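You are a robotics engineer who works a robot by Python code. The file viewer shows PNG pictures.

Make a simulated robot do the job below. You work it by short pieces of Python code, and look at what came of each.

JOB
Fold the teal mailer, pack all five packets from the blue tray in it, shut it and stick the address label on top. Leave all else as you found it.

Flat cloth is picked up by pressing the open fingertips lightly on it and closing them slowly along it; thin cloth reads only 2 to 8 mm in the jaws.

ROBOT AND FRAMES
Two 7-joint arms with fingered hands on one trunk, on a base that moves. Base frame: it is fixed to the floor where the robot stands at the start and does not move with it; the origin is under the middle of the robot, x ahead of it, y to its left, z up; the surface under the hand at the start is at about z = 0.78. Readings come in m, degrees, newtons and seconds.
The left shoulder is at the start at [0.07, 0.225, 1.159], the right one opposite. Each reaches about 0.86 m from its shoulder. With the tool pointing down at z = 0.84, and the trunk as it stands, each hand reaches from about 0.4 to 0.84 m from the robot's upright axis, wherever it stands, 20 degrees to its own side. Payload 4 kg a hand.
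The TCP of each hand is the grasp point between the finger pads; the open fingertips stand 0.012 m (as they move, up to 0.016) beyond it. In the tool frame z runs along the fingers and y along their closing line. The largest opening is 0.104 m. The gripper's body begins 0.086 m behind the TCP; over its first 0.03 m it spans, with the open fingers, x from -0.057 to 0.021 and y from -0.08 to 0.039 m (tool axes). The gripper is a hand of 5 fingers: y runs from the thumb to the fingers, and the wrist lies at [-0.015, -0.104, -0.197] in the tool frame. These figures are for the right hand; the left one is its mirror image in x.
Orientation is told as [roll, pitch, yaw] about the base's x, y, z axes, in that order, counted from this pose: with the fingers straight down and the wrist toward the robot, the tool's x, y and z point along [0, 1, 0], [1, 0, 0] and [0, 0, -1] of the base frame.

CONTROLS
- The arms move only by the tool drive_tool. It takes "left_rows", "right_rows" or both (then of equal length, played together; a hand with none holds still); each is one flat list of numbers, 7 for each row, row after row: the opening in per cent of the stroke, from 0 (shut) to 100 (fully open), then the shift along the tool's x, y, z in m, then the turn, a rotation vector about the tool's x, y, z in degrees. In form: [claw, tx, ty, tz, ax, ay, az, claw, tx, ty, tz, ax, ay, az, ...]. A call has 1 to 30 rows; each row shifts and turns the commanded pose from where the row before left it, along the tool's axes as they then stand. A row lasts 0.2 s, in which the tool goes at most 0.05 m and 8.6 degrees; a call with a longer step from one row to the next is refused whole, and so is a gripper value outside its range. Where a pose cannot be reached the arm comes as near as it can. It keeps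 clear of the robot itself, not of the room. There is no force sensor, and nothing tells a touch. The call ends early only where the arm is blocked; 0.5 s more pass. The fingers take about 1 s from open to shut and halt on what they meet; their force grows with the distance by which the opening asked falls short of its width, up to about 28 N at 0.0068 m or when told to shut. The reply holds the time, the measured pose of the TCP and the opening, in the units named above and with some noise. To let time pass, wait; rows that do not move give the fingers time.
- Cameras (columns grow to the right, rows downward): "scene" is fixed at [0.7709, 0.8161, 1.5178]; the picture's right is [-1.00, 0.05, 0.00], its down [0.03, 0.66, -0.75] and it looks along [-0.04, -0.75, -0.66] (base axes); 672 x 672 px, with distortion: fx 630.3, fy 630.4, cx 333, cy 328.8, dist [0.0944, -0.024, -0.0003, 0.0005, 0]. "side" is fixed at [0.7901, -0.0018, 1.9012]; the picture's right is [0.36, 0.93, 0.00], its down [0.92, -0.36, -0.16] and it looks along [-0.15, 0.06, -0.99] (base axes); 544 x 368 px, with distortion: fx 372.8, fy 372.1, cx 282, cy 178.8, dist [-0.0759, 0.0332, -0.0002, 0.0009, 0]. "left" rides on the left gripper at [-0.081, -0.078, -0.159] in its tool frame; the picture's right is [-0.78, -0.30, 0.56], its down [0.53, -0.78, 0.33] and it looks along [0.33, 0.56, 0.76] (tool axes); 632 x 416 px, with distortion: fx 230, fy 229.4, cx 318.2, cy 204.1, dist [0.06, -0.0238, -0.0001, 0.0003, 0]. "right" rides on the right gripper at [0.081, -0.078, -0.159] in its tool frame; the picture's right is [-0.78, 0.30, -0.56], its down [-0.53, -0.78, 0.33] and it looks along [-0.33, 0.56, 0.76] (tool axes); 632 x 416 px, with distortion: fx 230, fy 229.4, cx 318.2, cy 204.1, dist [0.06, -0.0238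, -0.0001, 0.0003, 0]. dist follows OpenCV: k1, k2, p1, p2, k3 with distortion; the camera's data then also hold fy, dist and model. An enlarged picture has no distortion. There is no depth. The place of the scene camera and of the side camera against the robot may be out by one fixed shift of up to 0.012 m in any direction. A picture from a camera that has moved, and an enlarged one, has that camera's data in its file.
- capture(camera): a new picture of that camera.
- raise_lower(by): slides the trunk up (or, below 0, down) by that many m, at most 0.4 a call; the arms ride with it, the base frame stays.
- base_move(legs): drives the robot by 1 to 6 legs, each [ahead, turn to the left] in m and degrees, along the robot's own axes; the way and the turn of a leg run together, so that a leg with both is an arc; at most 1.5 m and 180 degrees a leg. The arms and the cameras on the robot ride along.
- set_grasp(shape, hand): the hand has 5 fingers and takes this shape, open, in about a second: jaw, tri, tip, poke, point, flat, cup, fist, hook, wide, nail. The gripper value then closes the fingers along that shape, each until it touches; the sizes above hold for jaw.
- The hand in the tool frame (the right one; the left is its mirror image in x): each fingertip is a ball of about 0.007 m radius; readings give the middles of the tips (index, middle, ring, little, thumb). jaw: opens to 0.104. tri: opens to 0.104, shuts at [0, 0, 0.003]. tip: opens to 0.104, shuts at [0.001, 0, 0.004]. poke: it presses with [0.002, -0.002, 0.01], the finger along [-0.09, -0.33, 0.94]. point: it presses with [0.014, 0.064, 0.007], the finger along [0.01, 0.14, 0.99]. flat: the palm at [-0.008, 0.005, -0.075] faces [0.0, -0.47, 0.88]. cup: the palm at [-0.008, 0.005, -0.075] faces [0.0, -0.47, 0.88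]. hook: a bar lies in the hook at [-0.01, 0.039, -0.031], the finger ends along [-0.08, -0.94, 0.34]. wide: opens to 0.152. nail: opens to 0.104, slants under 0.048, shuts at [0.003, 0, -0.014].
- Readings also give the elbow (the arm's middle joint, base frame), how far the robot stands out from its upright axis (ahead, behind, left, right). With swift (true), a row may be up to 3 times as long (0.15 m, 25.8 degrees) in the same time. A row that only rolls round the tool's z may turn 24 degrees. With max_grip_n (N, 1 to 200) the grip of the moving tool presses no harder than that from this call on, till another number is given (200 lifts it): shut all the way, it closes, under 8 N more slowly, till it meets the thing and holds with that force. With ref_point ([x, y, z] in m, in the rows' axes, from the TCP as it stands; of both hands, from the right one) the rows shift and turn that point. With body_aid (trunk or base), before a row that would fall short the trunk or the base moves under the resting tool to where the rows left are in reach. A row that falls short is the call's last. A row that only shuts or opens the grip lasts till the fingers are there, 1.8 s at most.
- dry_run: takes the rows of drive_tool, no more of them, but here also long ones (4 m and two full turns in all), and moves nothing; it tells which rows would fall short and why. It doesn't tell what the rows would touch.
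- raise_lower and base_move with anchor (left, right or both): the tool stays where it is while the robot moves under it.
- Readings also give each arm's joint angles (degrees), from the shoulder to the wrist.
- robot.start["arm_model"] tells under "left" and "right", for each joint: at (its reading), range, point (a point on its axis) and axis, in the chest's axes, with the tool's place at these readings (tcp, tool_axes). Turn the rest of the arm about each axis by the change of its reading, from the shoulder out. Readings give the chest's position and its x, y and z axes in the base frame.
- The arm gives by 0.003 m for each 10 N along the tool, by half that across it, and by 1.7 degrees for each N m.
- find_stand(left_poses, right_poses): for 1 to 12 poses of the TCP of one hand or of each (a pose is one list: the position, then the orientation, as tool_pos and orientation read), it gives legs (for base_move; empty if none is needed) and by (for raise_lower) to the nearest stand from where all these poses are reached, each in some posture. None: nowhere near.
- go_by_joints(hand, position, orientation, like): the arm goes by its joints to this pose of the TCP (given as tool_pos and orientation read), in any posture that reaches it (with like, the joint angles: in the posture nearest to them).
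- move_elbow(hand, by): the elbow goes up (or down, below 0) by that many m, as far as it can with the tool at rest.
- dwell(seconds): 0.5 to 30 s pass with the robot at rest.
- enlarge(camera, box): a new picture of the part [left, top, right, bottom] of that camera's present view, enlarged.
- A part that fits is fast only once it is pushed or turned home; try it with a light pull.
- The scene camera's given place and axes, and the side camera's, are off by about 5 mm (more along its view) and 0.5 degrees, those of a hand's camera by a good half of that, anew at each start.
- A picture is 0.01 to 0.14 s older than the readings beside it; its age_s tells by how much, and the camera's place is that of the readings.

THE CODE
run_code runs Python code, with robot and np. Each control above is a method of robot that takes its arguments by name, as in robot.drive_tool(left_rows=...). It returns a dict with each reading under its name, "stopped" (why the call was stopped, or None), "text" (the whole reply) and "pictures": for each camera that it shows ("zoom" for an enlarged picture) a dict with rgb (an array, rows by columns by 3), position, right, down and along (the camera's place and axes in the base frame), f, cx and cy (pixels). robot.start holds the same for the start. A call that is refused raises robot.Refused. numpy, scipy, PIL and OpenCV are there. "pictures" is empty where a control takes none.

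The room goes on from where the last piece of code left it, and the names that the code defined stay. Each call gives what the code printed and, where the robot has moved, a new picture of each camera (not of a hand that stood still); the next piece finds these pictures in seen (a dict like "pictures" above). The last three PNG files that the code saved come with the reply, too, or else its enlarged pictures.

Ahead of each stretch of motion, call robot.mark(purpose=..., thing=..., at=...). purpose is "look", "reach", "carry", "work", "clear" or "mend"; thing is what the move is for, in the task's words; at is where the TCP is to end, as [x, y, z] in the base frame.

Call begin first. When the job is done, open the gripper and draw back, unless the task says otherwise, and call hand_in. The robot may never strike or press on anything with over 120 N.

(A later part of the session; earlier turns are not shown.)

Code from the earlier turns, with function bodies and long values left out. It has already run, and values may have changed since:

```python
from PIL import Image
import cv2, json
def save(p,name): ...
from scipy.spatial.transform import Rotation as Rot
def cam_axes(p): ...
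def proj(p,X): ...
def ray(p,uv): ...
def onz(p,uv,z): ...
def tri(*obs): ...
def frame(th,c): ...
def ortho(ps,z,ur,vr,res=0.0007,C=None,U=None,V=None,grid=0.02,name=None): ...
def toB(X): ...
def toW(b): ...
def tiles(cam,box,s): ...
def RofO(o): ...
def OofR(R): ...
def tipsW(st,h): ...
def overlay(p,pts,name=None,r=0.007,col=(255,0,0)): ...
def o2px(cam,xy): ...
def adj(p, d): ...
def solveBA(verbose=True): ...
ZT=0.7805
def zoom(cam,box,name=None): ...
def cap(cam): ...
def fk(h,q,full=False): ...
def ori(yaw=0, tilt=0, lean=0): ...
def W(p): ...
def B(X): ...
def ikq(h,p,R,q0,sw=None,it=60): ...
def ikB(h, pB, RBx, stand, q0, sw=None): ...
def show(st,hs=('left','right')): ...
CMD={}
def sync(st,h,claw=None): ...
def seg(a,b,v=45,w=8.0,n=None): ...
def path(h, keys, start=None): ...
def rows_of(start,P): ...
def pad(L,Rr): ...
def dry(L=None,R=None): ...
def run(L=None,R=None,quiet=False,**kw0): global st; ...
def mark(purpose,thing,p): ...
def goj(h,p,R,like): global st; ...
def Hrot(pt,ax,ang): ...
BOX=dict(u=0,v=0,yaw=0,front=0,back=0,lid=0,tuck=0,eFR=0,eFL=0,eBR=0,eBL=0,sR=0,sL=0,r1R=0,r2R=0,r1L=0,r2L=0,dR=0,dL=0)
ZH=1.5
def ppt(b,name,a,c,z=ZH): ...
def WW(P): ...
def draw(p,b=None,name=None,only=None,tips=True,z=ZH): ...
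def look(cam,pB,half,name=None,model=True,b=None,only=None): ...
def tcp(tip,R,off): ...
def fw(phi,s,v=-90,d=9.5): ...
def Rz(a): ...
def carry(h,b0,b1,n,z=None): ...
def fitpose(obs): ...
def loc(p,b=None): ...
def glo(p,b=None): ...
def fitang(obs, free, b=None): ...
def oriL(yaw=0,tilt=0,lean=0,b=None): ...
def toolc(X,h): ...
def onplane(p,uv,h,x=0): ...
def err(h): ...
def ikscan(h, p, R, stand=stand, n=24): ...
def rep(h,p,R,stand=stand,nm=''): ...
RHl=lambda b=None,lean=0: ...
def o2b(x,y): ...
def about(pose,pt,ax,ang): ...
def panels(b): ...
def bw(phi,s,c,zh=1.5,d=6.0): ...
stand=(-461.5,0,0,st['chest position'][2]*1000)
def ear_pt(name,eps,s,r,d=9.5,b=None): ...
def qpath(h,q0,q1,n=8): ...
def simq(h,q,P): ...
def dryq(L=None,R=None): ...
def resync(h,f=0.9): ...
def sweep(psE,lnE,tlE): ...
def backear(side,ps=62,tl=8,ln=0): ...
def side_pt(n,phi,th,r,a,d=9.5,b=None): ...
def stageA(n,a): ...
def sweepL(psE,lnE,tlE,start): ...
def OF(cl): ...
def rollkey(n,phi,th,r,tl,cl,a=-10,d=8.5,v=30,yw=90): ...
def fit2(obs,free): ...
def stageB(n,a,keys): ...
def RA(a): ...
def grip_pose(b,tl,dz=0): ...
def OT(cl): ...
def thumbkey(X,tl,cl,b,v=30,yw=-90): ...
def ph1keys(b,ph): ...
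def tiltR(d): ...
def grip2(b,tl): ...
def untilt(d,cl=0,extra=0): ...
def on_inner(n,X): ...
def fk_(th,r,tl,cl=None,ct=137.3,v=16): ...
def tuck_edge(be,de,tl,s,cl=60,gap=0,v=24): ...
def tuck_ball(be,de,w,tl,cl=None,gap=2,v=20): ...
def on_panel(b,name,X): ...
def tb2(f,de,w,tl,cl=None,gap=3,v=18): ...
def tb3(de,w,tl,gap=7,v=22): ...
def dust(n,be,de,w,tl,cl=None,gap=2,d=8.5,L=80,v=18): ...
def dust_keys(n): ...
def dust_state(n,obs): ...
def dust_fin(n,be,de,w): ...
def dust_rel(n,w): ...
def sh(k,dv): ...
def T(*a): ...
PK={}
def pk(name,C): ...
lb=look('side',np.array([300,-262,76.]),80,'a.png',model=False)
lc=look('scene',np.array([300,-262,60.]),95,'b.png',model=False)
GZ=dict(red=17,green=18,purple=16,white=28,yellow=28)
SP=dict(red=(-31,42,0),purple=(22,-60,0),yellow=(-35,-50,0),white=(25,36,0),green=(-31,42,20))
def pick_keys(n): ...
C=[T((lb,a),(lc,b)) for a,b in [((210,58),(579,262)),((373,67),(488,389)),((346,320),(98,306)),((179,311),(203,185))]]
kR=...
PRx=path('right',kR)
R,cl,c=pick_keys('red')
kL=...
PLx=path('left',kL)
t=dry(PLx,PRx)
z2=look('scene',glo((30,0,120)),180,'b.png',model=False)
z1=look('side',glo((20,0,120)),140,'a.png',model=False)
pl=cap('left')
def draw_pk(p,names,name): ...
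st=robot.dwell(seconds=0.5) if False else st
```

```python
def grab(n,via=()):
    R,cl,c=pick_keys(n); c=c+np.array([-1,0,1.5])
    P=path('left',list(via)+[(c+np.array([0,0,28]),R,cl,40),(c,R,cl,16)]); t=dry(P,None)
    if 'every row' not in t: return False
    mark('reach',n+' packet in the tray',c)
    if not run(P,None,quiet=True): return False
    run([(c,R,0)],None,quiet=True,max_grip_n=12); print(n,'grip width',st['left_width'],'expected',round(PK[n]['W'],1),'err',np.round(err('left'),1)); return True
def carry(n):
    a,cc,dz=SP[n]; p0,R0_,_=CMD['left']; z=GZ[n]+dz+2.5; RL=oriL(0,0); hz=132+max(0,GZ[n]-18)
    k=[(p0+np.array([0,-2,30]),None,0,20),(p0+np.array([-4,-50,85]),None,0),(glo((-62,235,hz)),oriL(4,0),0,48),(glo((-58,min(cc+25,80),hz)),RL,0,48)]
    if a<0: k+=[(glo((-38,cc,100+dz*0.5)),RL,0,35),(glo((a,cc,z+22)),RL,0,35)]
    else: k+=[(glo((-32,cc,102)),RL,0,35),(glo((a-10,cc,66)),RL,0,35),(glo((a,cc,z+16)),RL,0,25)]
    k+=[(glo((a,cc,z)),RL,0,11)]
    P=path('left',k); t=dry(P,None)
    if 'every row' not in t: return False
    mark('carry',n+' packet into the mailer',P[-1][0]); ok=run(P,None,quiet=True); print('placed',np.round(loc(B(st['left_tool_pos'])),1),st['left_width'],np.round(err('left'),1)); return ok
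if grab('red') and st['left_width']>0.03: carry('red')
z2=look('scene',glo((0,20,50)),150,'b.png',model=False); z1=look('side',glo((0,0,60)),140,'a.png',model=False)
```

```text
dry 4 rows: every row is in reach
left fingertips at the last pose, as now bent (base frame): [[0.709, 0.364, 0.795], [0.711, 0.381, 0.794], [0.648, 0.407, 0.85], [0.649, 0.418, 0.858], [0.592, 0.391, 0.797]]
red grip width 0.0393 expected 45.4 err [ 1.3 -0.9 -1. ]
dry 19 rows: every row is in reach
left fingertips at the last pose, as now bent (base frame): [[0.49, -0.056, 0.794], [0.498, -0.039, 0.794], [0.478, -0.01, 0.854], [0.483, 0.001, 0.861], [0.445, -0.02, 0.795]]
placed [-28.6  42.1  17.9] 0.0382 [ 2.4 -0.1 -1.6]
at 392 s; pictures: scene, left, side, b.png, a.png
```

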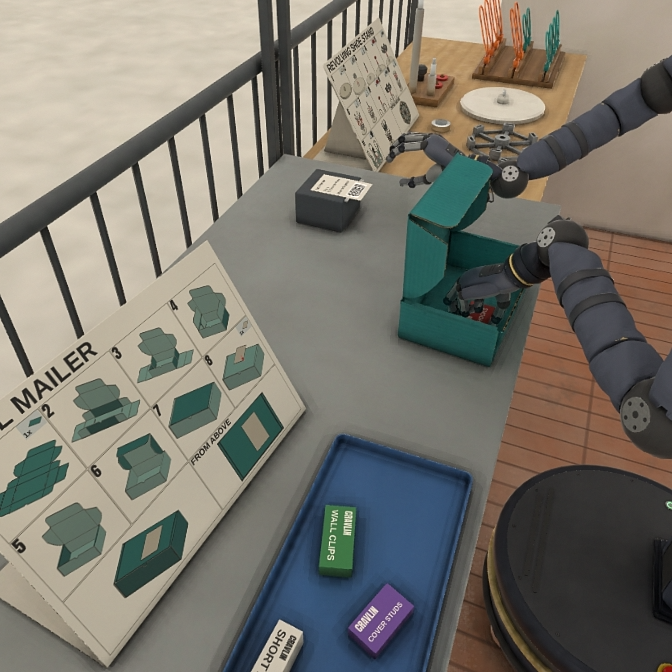

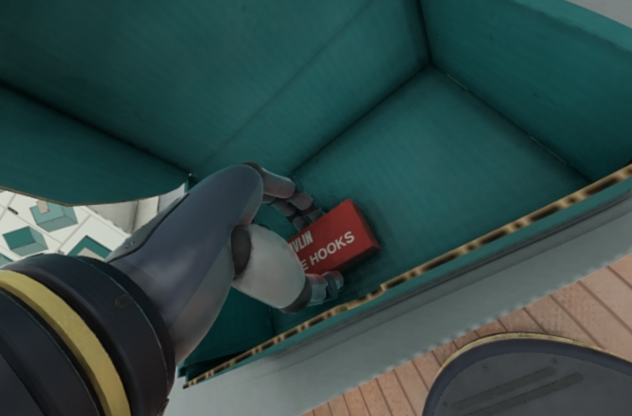

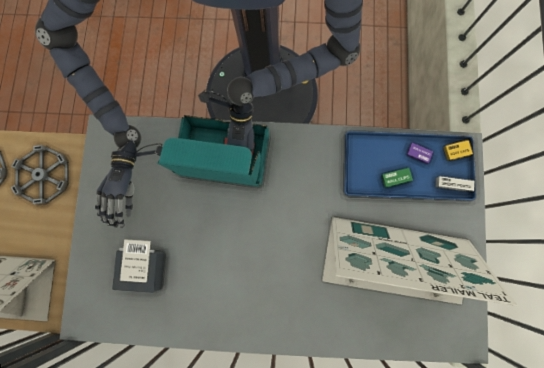

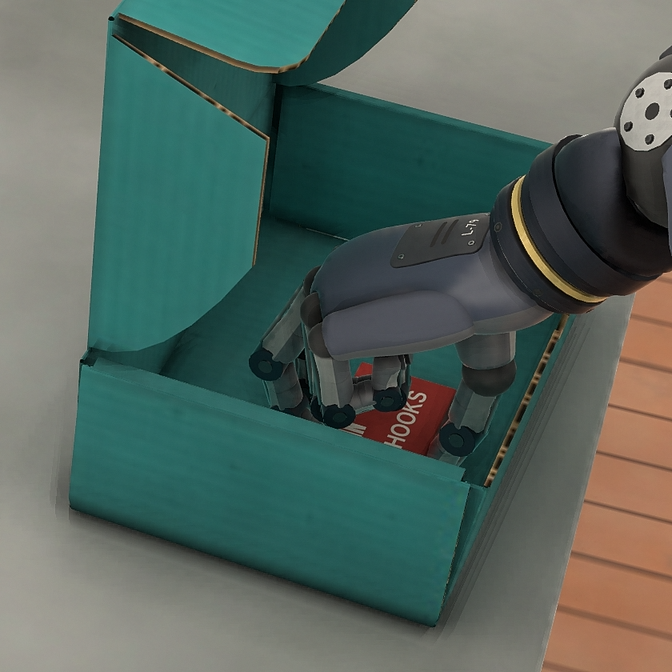

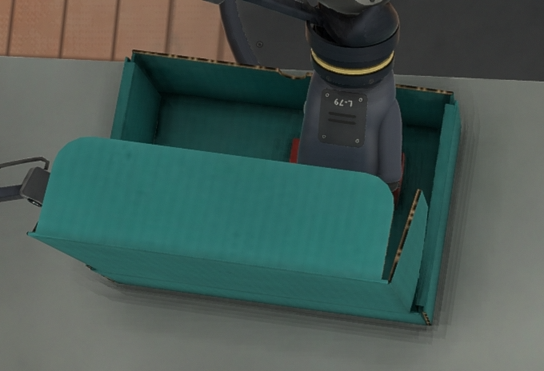

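```python
def release(n,extra=6):
    p,R,_=CMD['left']; cl=(PK[n]['W']+extra)/1.04
    mark('clear',n+' packet: let go in the mailer',p); run([(p,R,cl)],None,quiet=True)
    a,cc,dz=SP[n]; z=p[2]; RL=oriL(0,0)
    if a<0: k=[(glo((a,cc,z+30)),RL,cl,30),(glo((-40,cc+4,104)),RL,cl,45)]
    else: k=[(glo((a-1,cc,z+24)),RL,cl,24),(glo((a-14,cc,72)),RL,cl,40),(glo((-34,cc+4,104)),RL,cl,45)]
    return k+[(glo((-58,min(cc+35,85),128)),RL,cl,45),(glo((-62,200,130)),oriL(3,0),cl,48)]
def via_to(n):
    R,cl,c=pick_keys(n); return [(c+np.array([0,-55,85]),ori(PK[n]['yaw']*0.8,0),cl,48)]
k=release('red')
if grab('purple',k+via_to('purple')) and st['left_width']>0.028: carry('purple')
z2=look('scene',glo((0,0,50)),150,'b.png',model=False)
```

```text
dry 19 rows: every row is in reach
left fingertips at the last pose, as now bent (base frame): [[0.71, 0.451, 0.793], [0.722, 0.462, 0.793], [0.704, 0.502, 0.853], [0.712, 0.512, 0.86], [0.667, 0.502, 0.794]]
purple grip width 0.035 expected 41.9 err [ 1.5 -3.1 -1.5]
dry 25 rows: every row is in reach
left fingertips at the last pose, as now bent (base frame): [[0.485, -0.168, 0.793], [0.494, -0.154, 0.793], [0.474, -0.125, 0.857], [0.48, -0.115, 0.863], [0.446, -0.137, 0.794]]
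placed [ 21.9 -61.5  17.7] 0.0349 [-0.2 -1.5 -0.8]
at 407 s; pictures: scene, left, side, b.png
```

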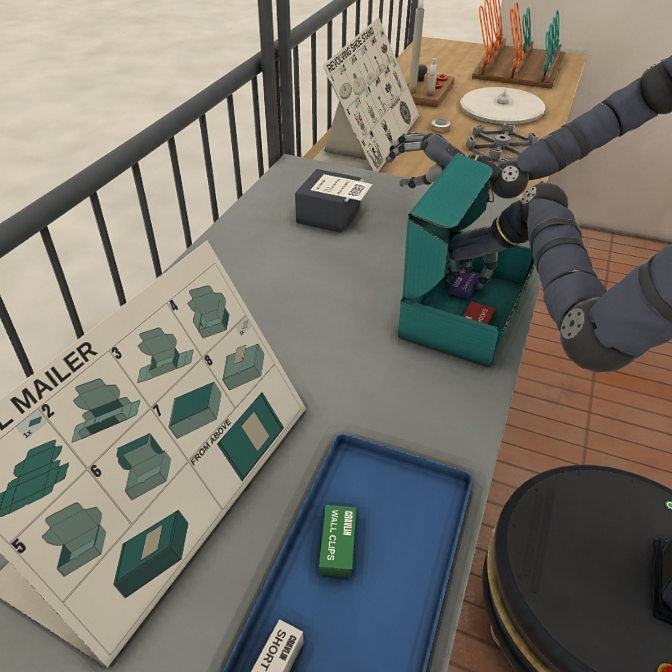

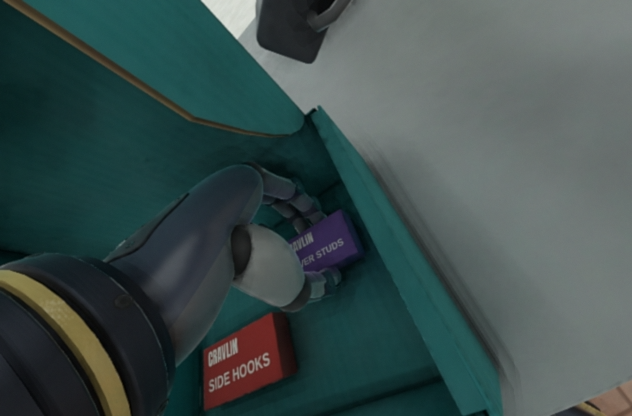

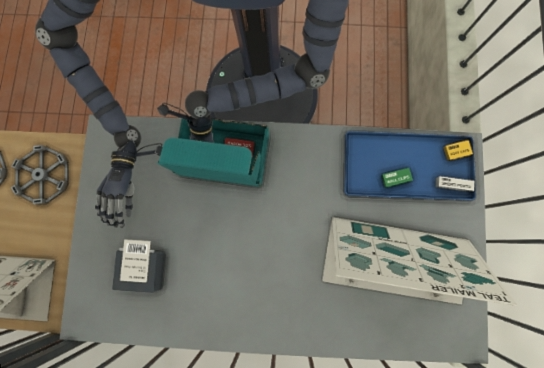

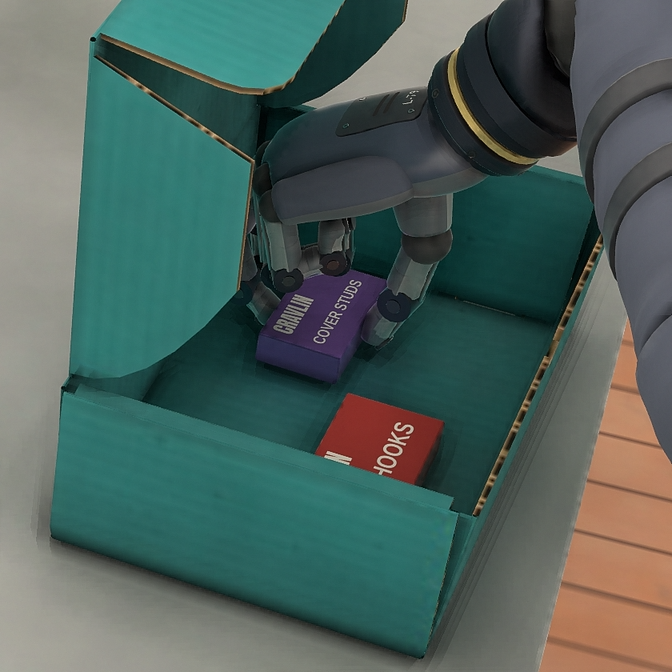

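```python
SP['white']=(26,39,0)
k=release('purple')
if grab('white',k+via_to('white')) and st['left_width']>0.02:
    pl=cap('left'); draw_pk(pl,['white','yellow'],'a.png')
    carry('white')
z2=look('scene',glo((0,0,50)),150,'b.png',model=False)
```

```text
dry 26 rows: every row is in reach
left fingertips at the last pose, as now bent (base frame): [[0.845, 0.515, 0.805], [0.854, 0.529, 0.805], [0.826, 0.563, 0.866], [0.832, 0.573, 0.872], [0.793, 0.552, 0.806]]
white grip width 0.026 expected 32.0 err [ 3.2 -2.5 -2.7]
dry 24 rows: every row is in reach
left fingertips at the last pose, as now bent (base frame): [[0.533, -0.083, 0.806], [0.542, -0.068, 0.806], [0.527, -0.041, 0.867], [0.532, -0.031, 0.873], [0.502, -0.055, 0.807]]
placed [29.3 37.2 28.6] 0.0246 [ 3.2 -2.  -1.9]
at 422 s; pictures: scene, left, side, a.png, b.png
```

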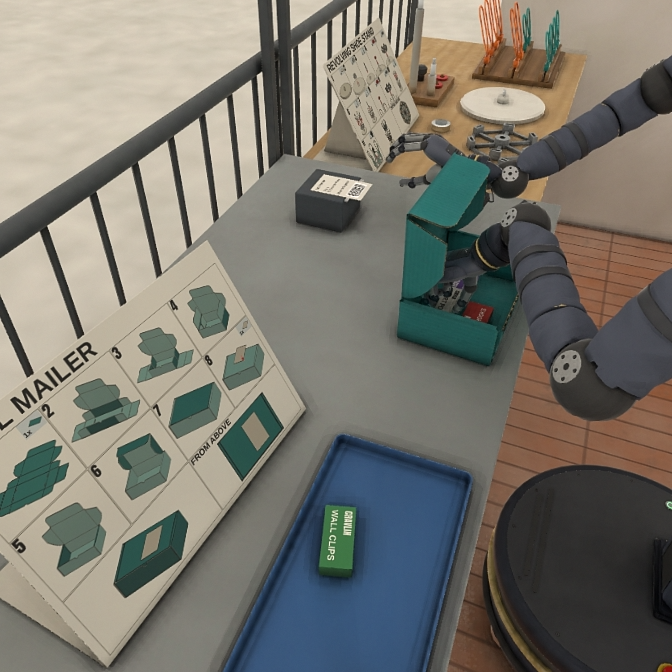

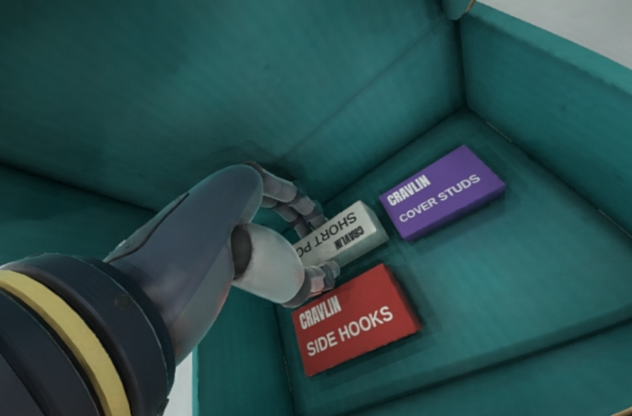

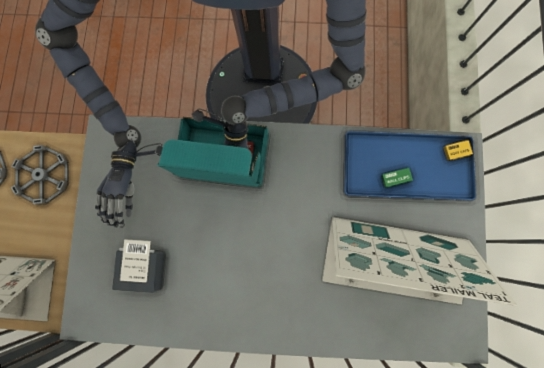

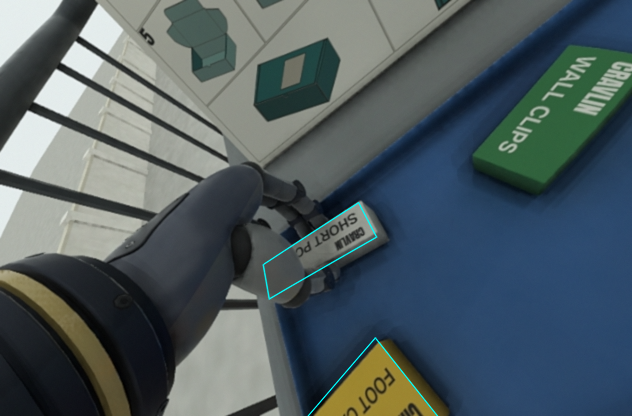

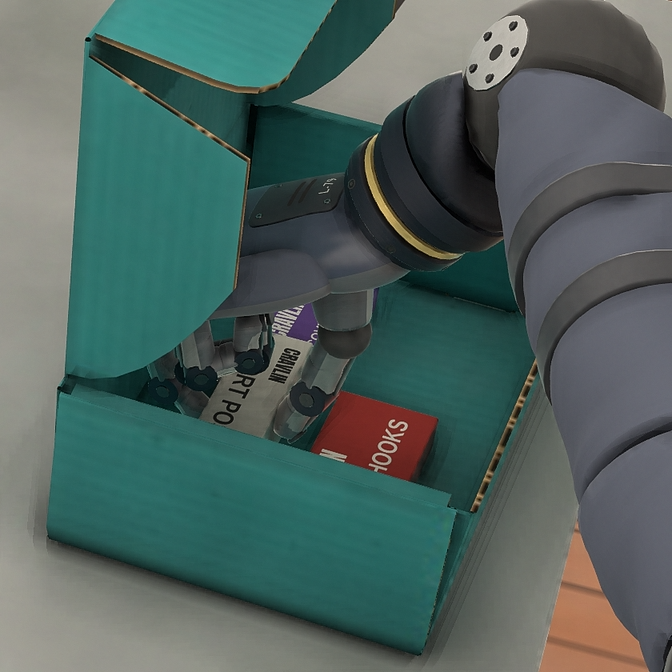

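```python
pl=cap('left'); BOX['u']+=2
red=np.array([loc(B(onz(pl,a,ZT+0.023))) for a in [(292,314),(384,263),(417,328),(306,376)]]); pur=np.array([loc(B(onz(pl,a,ZT+0.021))) for a in [(378,197),(464,145),(504,185),(403,238)]])
print(np.round(red,1),np.round(pur,1))
SP['white']=(24,39,0)
SP['yellow']=(-36,min(-50,red[:,1].min()-48),0); print(SP)
k=release('white',5)
if grab('yellow',k+via_to('yellow')) and st['left_width']>0.03: carry('yellow')
z2=look('scene',glo((0,0,50)),150,'b.png',model=False)
```

```text
[[ -9.9  84.4  23. ]
 [ -7.9  -5.3  23. ]
 [-50.4  -5.2  23. ]
 [-52.5  84.   23. ]] [[ 41.5 -25.   21. ]
 [ 40.2 -93.7  21. ]
 [  2.  -92.9  21. ]
 [  2.2 -25.4  21. ]]
{'red': (-31, 42, 0), 'purple': (22, -60, 0), 'yellow': (-36, np.float64(-53.25541880792731), 0), 'white': (24, 39, 0), 'green': (-31, 42, 20)}
dry 24 rows: every row is in reach
left fingertips at the last pose, as now bent (base frame): [[0.753, 0.577, 0.805], [0.759, 0.594, 0.805], [0.726, 0.614, 0.866], [0.726, 0.625, 0.873], [0.704, 0.592, 0.806]]
yellow grip width 0.041 expected 45.1 err [ 2.6 -2.5 -1.8]
dry 25 rows: every row is in reach
left fingertips at the last pose, as now bent (base frame): [[0.442, -0.138, 0.806], [0.451, -0.122, 0.806], [0.43, -0.092, 0.866], [0.435, -0.082, 0.873], [0.398, -0.103, 0.807]]
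placed [-33.9 -56.5  31.2] 0.0382 [ 1.9 -3.4  0.7]
at 438 s; pictures: scene, left, side, b.png
```

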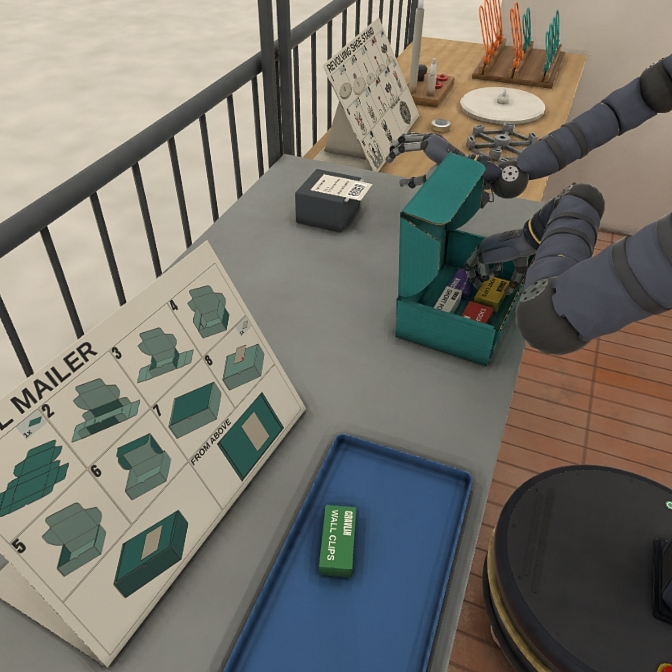

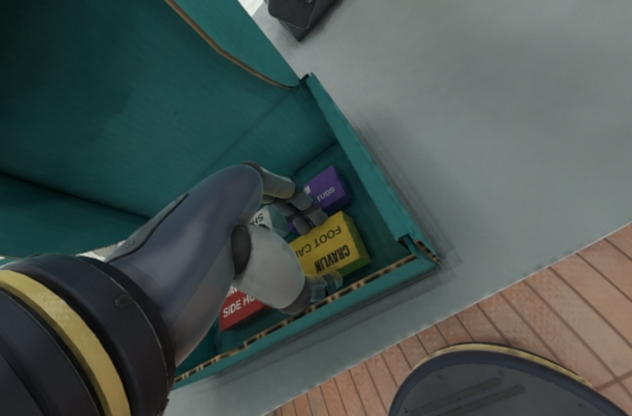

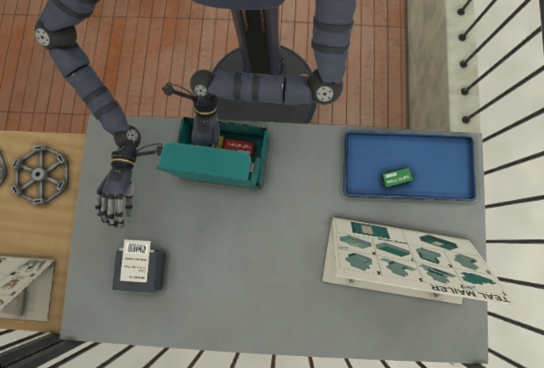

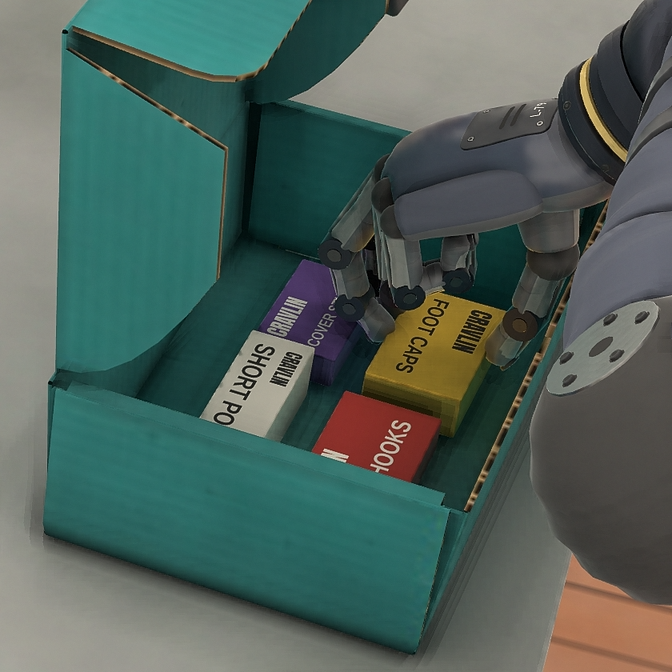

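```python
BOX['u']+=1.5; SP['green']=(-32,41,20)
k=release('yellow',5)
if grab('green',k+via_to('green')) and st['left_width']>0.028: carry('green')
z2=look('scene',glo((0,0,50)),150,'b.png',model=False)
```

```text
dry 19 rows: every row is in reach
left fingertips at the last pose, as now bent (base frame): [[0.767, 0.367, 0.796], [0.77, 0.384, 0.796], [0.737, 0.405, 0.865], [0.738, 0.417, 0.87], [0.703, 0.384, 0.798]]
green grip width 0.0357 expected 39.9 err [ 3.5 -1.8  1.3]
dry 20 rows: every row is in reach
left fingertips at the last pose, as now bent (base frame): [[0.491, -0.057, 0.816], [0.5, -0.042, 0.816], [0.481, -0.012, 0.876], [0.485, -0.002, 0.882], [0.451, -0.024, 0.817]]
placed [-28.5  39.9  38.9] 0.0347 [ 3.4 -1.4 -1.6]
at 450 s; pictures: scene, left, side, b.png
```

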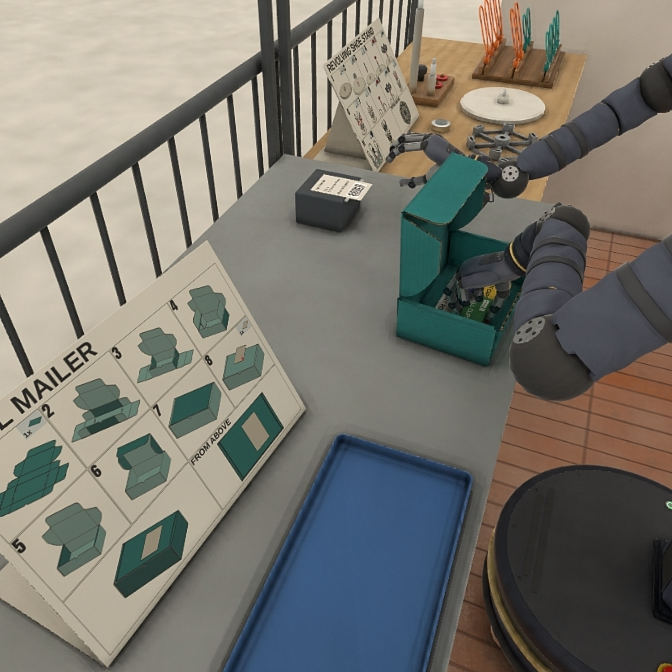

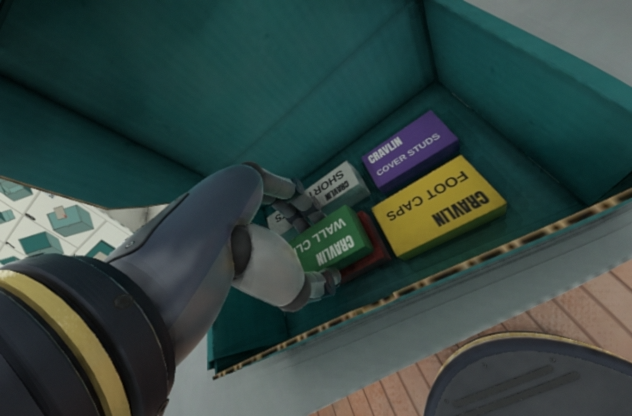

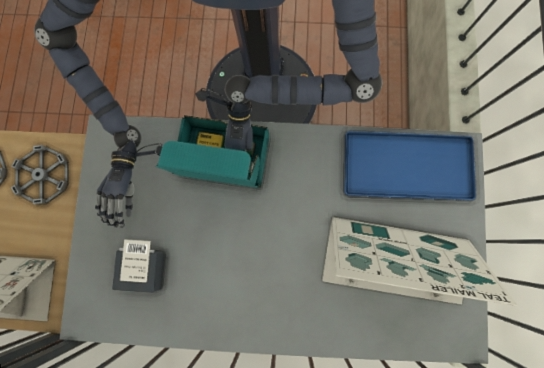

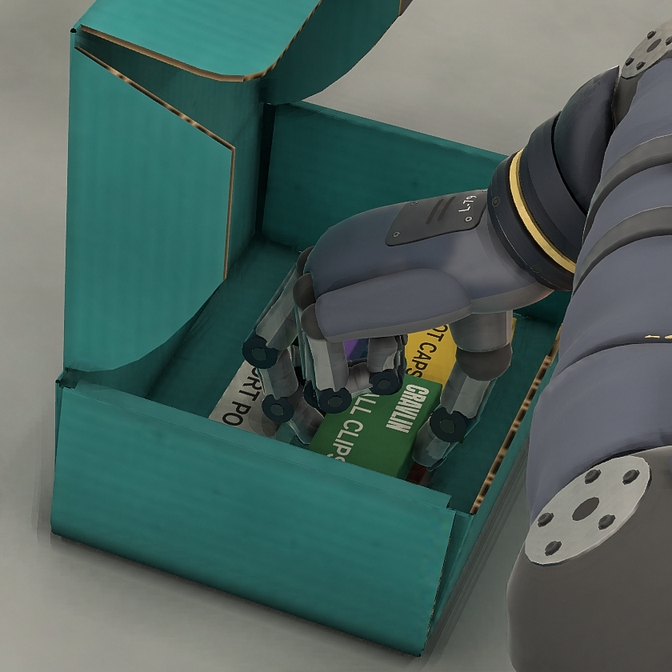

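```python
BOX.update(lid=-2.5,back=88.3,dL=85)
k=release('green',6)
RN=oriL(0,0,-42)
def nud(de,d): 
    X=ppt(dict(BOX,dL=de),'dL',160+82,118+52,ZH-d); return (tcp(X,RN,(0,0,3.5)),RN,4)
k+=[(glo((-15,205,160)),oriL(0,0,-25),20,45),nud(85,26)+(40,),nud(88,9)+(14,),nud(103,8)+(7,)]
P=path('left',k); t=dry(P,None)
if 'every row' in t:
    mark('mend',"teal mailer: fold the left dust flap in again",P[-1][0]); run(P,None)
z2=look('scene',glo((30,40,120)),170,'b.png'); z1=look('side',glo((20,0,120)),140,'a.png')
```

```text
dry 18 rows: every row is in reach
left fingertips at the last pose, as now bent (base frame): [[0.594, -0.028, 0.951], [0.6, -0.017, 0.939], [0.594, 0.048, 0.975], [0.598, 0.059, 0.972], [0.544, 0.008, 0.946]]
left tcp [ 17.2  60.3 168.5] z [-0.047 -0.669 -0.742] y [ 0.998 -0.066 -0.003] w 0.0042 q [43.3, 51.8, -71.4, 116.5, 34.0, -34.5, 85.0] el [-237.  473.  344.]
   tips [[26.8, 49.3, 171.1], [26.6, 63.8, 159.8], [14.0, 115.8, 192.8], [14.0, 130.0, 190.4], [6.1, 59.6, 165.9]]
   err [ 2.5 -2.   0.3] [-0.1  0.2  0.4]
at 455 s; pictures: scene, left, side, b.png, a.png
```

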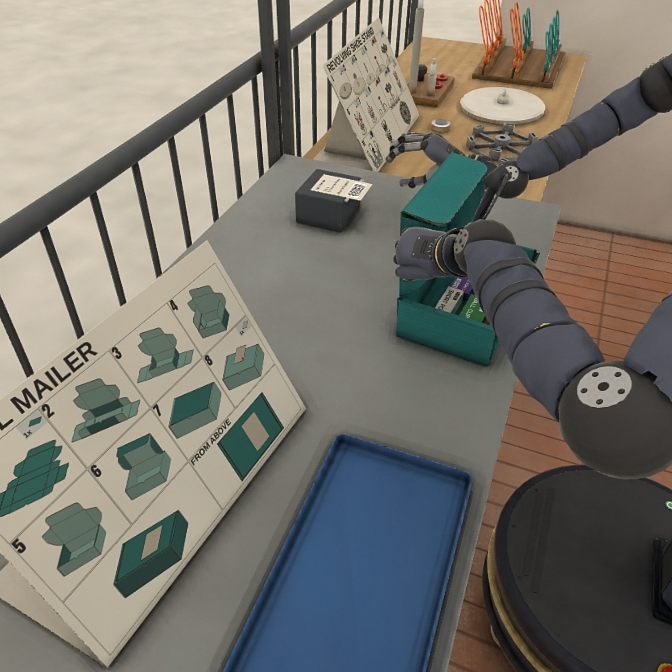

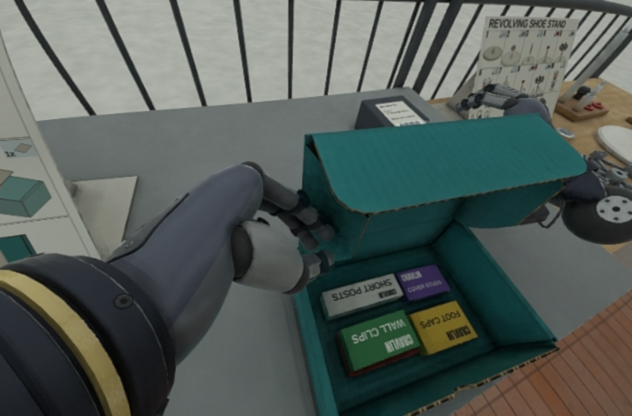

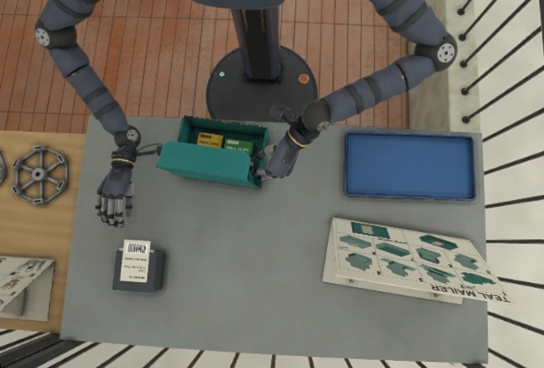

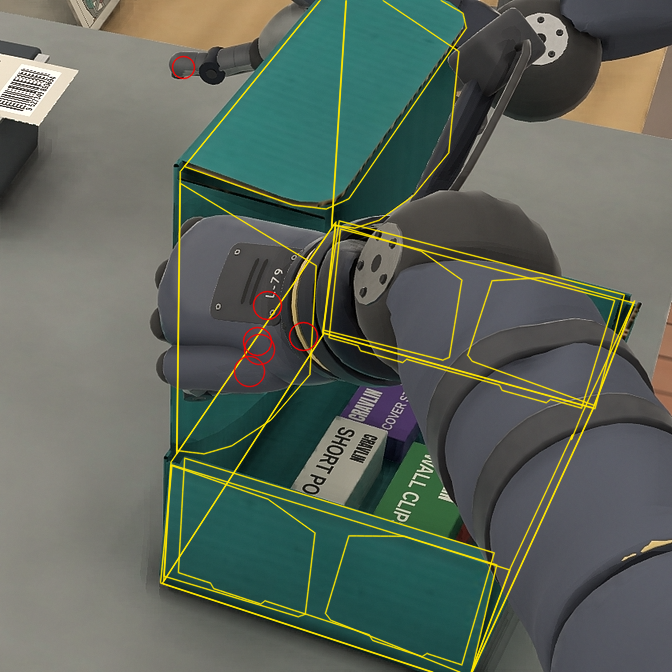

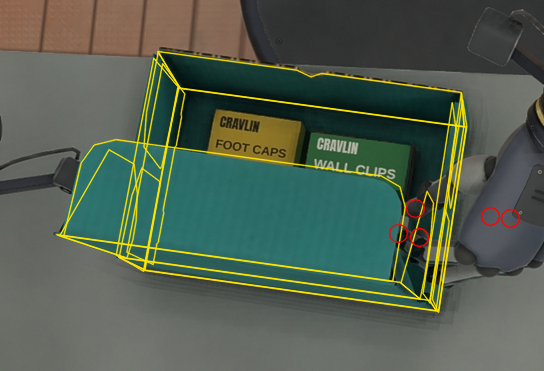

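```python
import inspect
s=look('scene',glo((40,0,130)),230,'a.png',model=False)
t=look('side',glo((40,0,130)),230,'b.png',model=False)
l=cap('left'); save(l,'c.png')
print(st['text'])
print({k:(np.round(M,2).tolist(),pl) for k,(M,pl) in panels(BOX).items() if k in('lid','tuck','dL','dR')})
print(ZH)
```

```text
time: 455.2
left_tool_pos: [0.5724, -0.006, 0.949]
left_orientation: [-42.1, 0.2, -28.8]
left_width: 0.0042
left_shape: tri
left_fingertips: [[-0.0095, 0.0103, 0.005], [0.0088, 0.0092, 0.0037], [0.0246, -0.007, -0.055], [0.0367, -0.0079, -0.0627], [0.0007, -0.011, 0.0029]]
left_joint angles: [43.3, 51.8, -71.4, 116.5, 34.0, -34.5, 85.0]
left_elbow: [0.5162, 0.475, 1.1248]
right_tool_pos: [0.5765, -0.394, 0.9066]
right_orientation: [0.3, -58.1, -25.6]
right_width: 0.0425
right_shape: jaw
right_fingertips: [[0.0058, 0.0281, 0.004], [-0.0107, 0.0284, 0.0033], [-0.0278, 0.0291, -0.0001], [-0.0429, 0.0295, -0.0122], [0.0, -0.0304, 0.0031]]
right_joint angles: [32.0, 47.1, -70.1, 82.6, 107.7, 49.8, -45.5]
right_elbow: [0.1031, -0.3556, 1.0821]
left joints allow a turn about the tool's z of: [360.0, -130.0]
trunk travel left (down, up): [-0.773, 0.167]
robot x, y, heading: [0.1108, 0.1372, -25.1]
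stands out: [0.674, 0.27, 0.545, 0.529]
chest position: [0.1119, 0.1408, 1.2781]
chest axes: [[0.907, -0.4212, -0.0002], [0.4212, 0.907, -0.0001], [0.0002, 0.0, 1.0]]
{'lid': ([[0.07, 0.07, -0.99, 42.24], [-0.01, 1.0, 0.07, -56.41], [1.0, 0.0, 0.07, -79.71], [0.0, 0.0, 0.0, 1.0]], [(160, -118), (319, -118), (319, 118), (160, 118)]), 'tuck': ([[-0.99, 0.07, 0.1, 380.42], [0.07, 1.0, -0.01, -81.07], [-0.1, 0.0, -0.99, 272.26], [0.0, 0.0, 0.0, 1.0]], [(319, -113), (372, -113), (386, -107), (392, -93), (392, 93), (386, 107), (372, 113), (319, 113)]), 'dR': ([[0.07, 0.95, 0.29, 144.35], [-0.01, -0.29, 0.96, -209.63], [1.0, -0.07, -0.02, -88.01], [0.0, 0.0, 0.0, 1.0]], [(162, -118), (165, -133), (175, -148), (197, -168), (229, -186.5), (288, -186.5), (313, -118)]), 'dL': ([[0.07, -0.98, -0.16, 165.74], [-0.01, 0.16, -0.99, 44.08], [1.0, 0.07, 0.01, -88.22], [0.0, 0.0, 0.0, 1.0]], [(162, 118), (165, 133), (175, 148), (197, 168), (229, 186.5), (288, 186.5), (313, 118)])}
1.5
at 455 s; pictures: a.png, b.png, c.png
```

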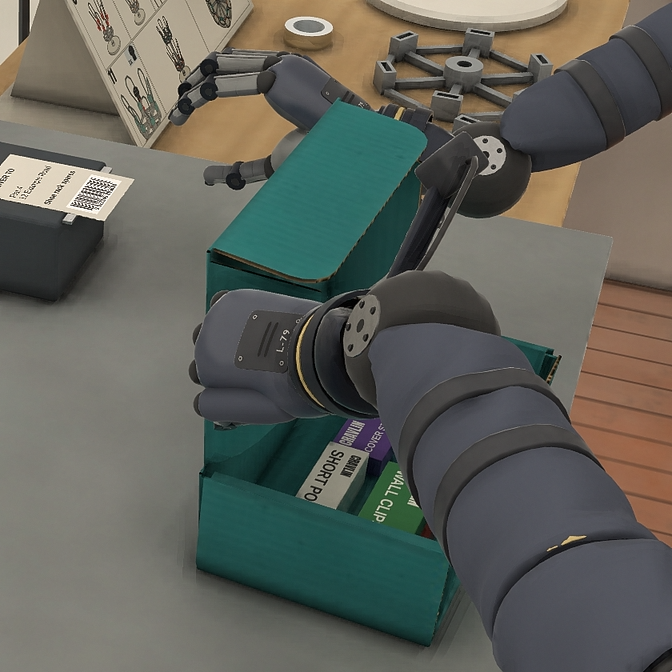

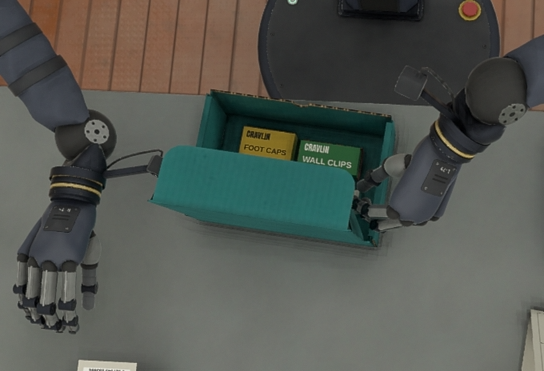

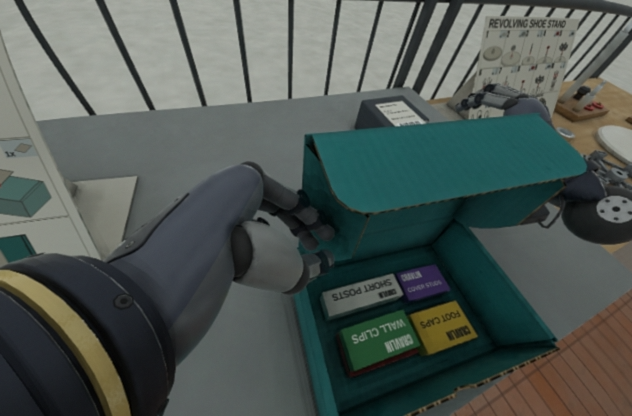

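```python
z1=zoom('left',[260,110,430,290]); draw(z1,dict(BOX,dL=105),'a.png')
z2=look('side',ppt(dict(BOX,dL=105),'dL',250,160),70,'b.png',b=dict(BOX,dL=105))
p=cap('side'); save(p,'c.png')
for X in tipsW(st,'left'): print(np.round(loc(B(X)),1), [on_panel(dict(BOX,dL=d),'dL',B(X)) for d in (100,105,110)])
```

```text
[ 50.5 104.3 171.1] [array([248.5, 159.6,  -6.6]), array([248.5, 160.1,  -2.9]), array([248.5, 160.2,   0.7])]
[ 49.3 118.7 159.8] [array([237.1, 157.5,   7.7]), array([237.1, 156.7,  11.1]), array([237.1, 155.6,  14.5])]
[ 32.9 169.7 192.8] [array([268.8, 167.2,  61.2]), array([268.8, 161.7,  65.2]), array([268.8, 155.8,  68.8])]
[ 31.9 183.8 190.4] [array([266.4, 165.5,  75.2]), array([266.4, 158.8,  79.1]), array([266.4, 151.8,  82.3])]
[ 29.2 113.1 165.9] [array([241.7, 178.7,   5.8]), array([241.7, 178. ,  11. ]), array([241.7, 176.8,  16.2])]
at 455 s; pictures: a.png, b.png, c.png
```

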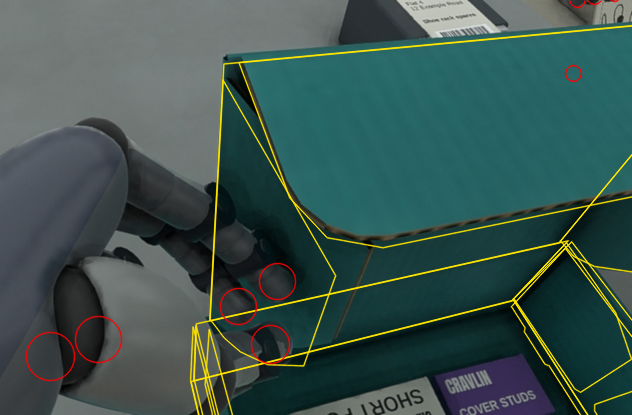

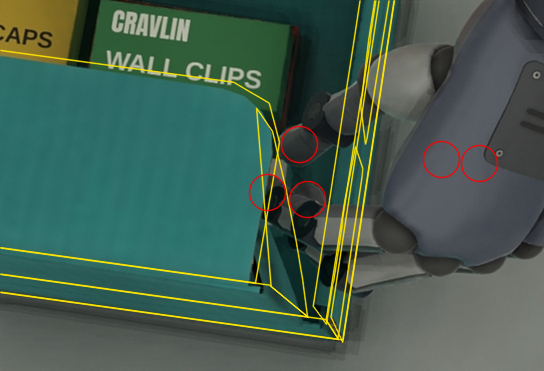

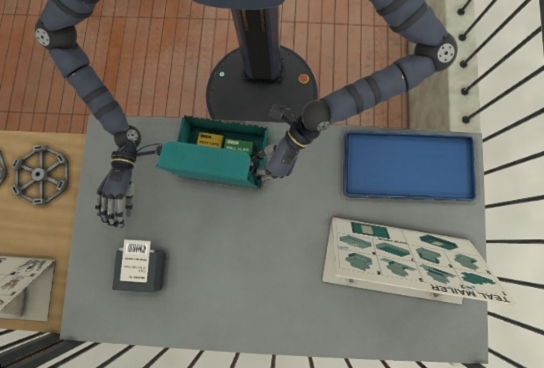

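```python
fitang([(z1,(334,343),'dL',229,186.5,0.0)],['dL'])
zoom('side',[395,225,500,305],'a.png')
zoom('side',[330,215,435,295],'b.png')
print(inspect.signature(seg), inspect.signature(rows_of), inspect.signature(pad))
print(stand)
```

```text
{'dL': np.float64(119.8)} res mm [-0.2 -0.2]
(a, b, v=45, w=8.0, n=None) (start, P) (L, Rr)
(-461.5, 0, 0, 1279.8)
at 455 s; pictures: a.png, b.png
```

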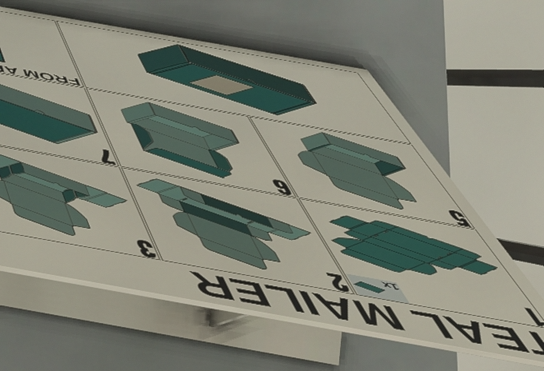

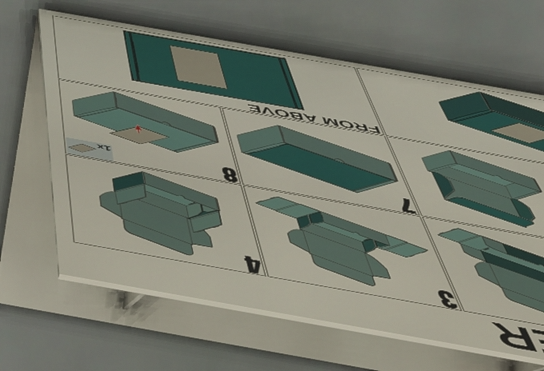

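```python
def RC(deg,b=None):
    b=BOX if b is None else b
    return Rot.from_rotvec(np.radians(deg)*(Rz(b['yaw'])@np.array([0,1.,0]))).as_matrix()
RF=RC(10)@oriL(-40,28)
nT=np.array([0,-0.47,0.88]);nT/=np.linalg.norm(nT); fT=np.array([0,nT[2],-nT[1]])
CP=np.array([11,106,-19.])-45*fT+7*nT
crease=lambda b,c=10: ppt(b,'lid',319+1.5,c,0)
print('crease',np.round(loc(crease(BOX)),1),'hinge',np.round(loc(ppt(BOX,'lid',160,0)),1))
P0=tcp(crease(BOX)+[0,0,35],RF,CP); print('P0',P0,np.round(loc(P0)))
p0,Rn,_=CMD['left']
ec=Rz(BOX['yaw'])@np.array([0,1.,0])
L=path('left',[(p0+ec*30+[0,0,3],None,4,22),(p0+ec*52+[0,0,22],None,4,30),(p0+ec*55+[0,0,100],oriL(-12,10,-30),20,40),((P0+p0+ec*55)/2+[0,0,88],RC(5)@oriL(-28,22,-12),50,40),(P0+[0,0,15],RF,100,40)])
Rr=path('right',[((190,-290,125),ori(14,58,0),40,10)])
print(len(L),len(Rr)); t=dry(L,Rr)
q=np.array(st['left_joint angles'])
for (qq,e,m),P in zip(simq('left',q,L),L): print(np.round(loc(P[0])),np.round(qq),round(e,4),round(m))
```

```text
crease [ 97.1  10.  239.9] hinge [83.8 -0.  80. ]
P0 [ 20.5063 -27.6923 222.7103] [ 50.  27. 223.]
11 2
dry 11 rows: every row is in reach
left fingertips at the last pose, as now bent (base frame): [[0.535, -0.104, 1.018], [0.551, -0.096, 1.016], [0.558, -0.055, 1.064], [0.568, -0.048, 1.069], [0.535, -0.081, 1.011]]
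right fingertips at the last pose, as now bent (base frame): [[0.598, -0.396, 0.929], [0.594, -0.413, 0.929], [0.588, -0.429, 0.932], [0.576, -0.442, 0.939], [0.566, -0.396, 0.881]]
[ 38. 131. 170.] [ 44.  55. -72. 117.  36. -32.  83.] 0.0 27
[ 38. 146. 171.] [ 44.  57. -73. 117.  39. -30.  82.] 0.0 27
[ 38. 168. 190.] [ 48.  62. -74. 118.  45. -28.  78.] 0.0 26
[ 38. 170. 229.] [ 53.  63. -73. 123.  46. -34.  75.] 0.0 21
[ 38. 171. 268.] [ 59.  64. -73. 127.  48. -40.  70.] 0.0 17
[ 40. 147. 273.] [ 61.  60. -73. 128.  44. -44.  68.] 0.0 16
[ 42. 123. 278.] [ 63.  55. -74. 129.  40. -48.  66.] 0.0 15
[ 44.  99. 283.] [ 65.  50. -76. 128.  38. -51.  63.] 0.0 16
[ 46.  75. 268.] [ 64.  46. -78. 126.  34. -50.  61.] 0.0 18
[ 48.  51. 253.] [ 63.  42. -80. 123.  31. -49.  58.] 0.0 21
[ 50.  27. 238.] [ 63.  38. -82. 120.  29. -47.  55.] 0.0 24
at 455 s; pictures: scene, side
```

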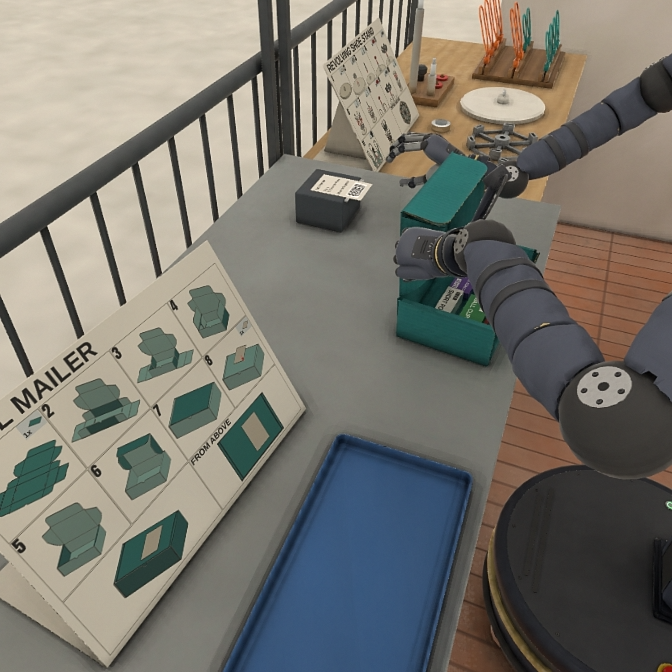

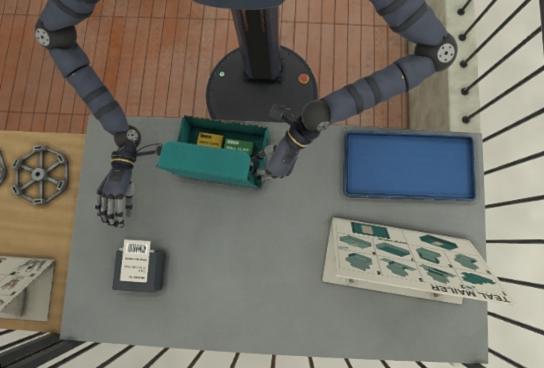

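```python
L=path('left',[(p0+ec*30+[0,0,3],None,4,22),(p0+ec*52+[0,0,22],None,4,30),(p0+ec*50+[0,0,95],oriL(-16,12,-26),4,40)])
for P in L: print(np.round(loc(P[0])),'cam',np.round(loc(P[0]+P[1]@np.array([-81,-78,-159.]))))
Rr=path('right',[((190,-290,125),ori(14,58,0),40,10,4)])
t=dry(L,Rr)
if 'every row' in t:
    mark('clear','left dust flap',L[-1][0]); run(L,Rr,max_grip_n=200)
    mark('reach','lid of the mailer',P0)
    st=robot.set_grasp(shape='flat',hand='left'); CMD['left']=(CMD['left'][0],CMD['left'][1],100.); print(st['left_fingertips'],st['left_width'])
    s=look('scene',glo((40,0,130)),200,'a.png',b=dict(BOX,dL=98))
    t=look('side',glo((40,0,130)),170,'b.png',b=dict(BOX,dL=98))
```

```text
[ 38. 131. 170.] cam [-40. 178. 342.]
[ 38. 146. 171.] cam [-40. 193. 344.]
[ 38. 168. 190.] cam [-40. 215. 363.]
[ 38. 168. 215.] cam [-50. 204. 384.]
[ 38. 167. 239.] cam [-61. 194. 405.]
[ 38. 166. 263.] cam [-71. 185. 424.]
dry 6 rows: every row is in reach
left fingertips at the last pose, as now bent (base frame): [[0.598, 0.024, 1.045], [0.609, 0.036, 1.038], [0.616, 0.083, 1.079], [0.623, 0.094, 1.081], [0.588, 0.043, 1.039]]
right fingertips at the last pose, as now bent (base frame): [[0.598, -0.396, 0.929], [0.594, -0.413, 0.929], [0.588, -0.429, 0.932], [0.576, -0.442, 0.939], [0.566, -0.396, 0.881]]
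left tcp [ 18.7 109.1 262.8] z [ 0.047 -0.474 -0.879] y [ 0.95  -0.249  0.186] w 0.0051 q [60.6, 62.6, -74.1, 127.5, 45.8, -41.2, 67.5] el [-243.  508.  417.]
   tips [[24.6, 97.1, 264.5], [30.4, 112.5, 257.4], [17.0, 157.7, 299.1], [19.5, 171.8, 300.4], [9.7, 110.7, 258.1]]
right tcp [ 188.2 -293.1  127. ] z [ 0.827  0.195 -0.527] y [0.512 0.123 0.85 ] w 0.0425 q [37.1, 51.0, -75.4, 76.7, 87.6, 41.7, -20.9] el [-251. -469.  323.]
   tips [[204.6, -283.2, 148.8], [208.0, -299.4, 149.4], [209.5, -316.6, 151.8], [203.1, -333.6, 158.6], [175.2, -296.3, 99.5]]
   err [ 0.4 -3.1 -0.4] [0.  0.1 0.1]
   err [-1.8 -3.1  2. ] [-0.1 -0.2 -0.7]
[[-0.0118, 0.0959, -0.023], [0.0096, 0.1029, -0.016], [0.033, 0.0887, -0.0154], [0.0557, 0.0643, -0.0264], [-0.0453, 0.0542, -0.0447]] 0.0
at 458 s; pictures: scene, right, left, side, a.png, b.png
```

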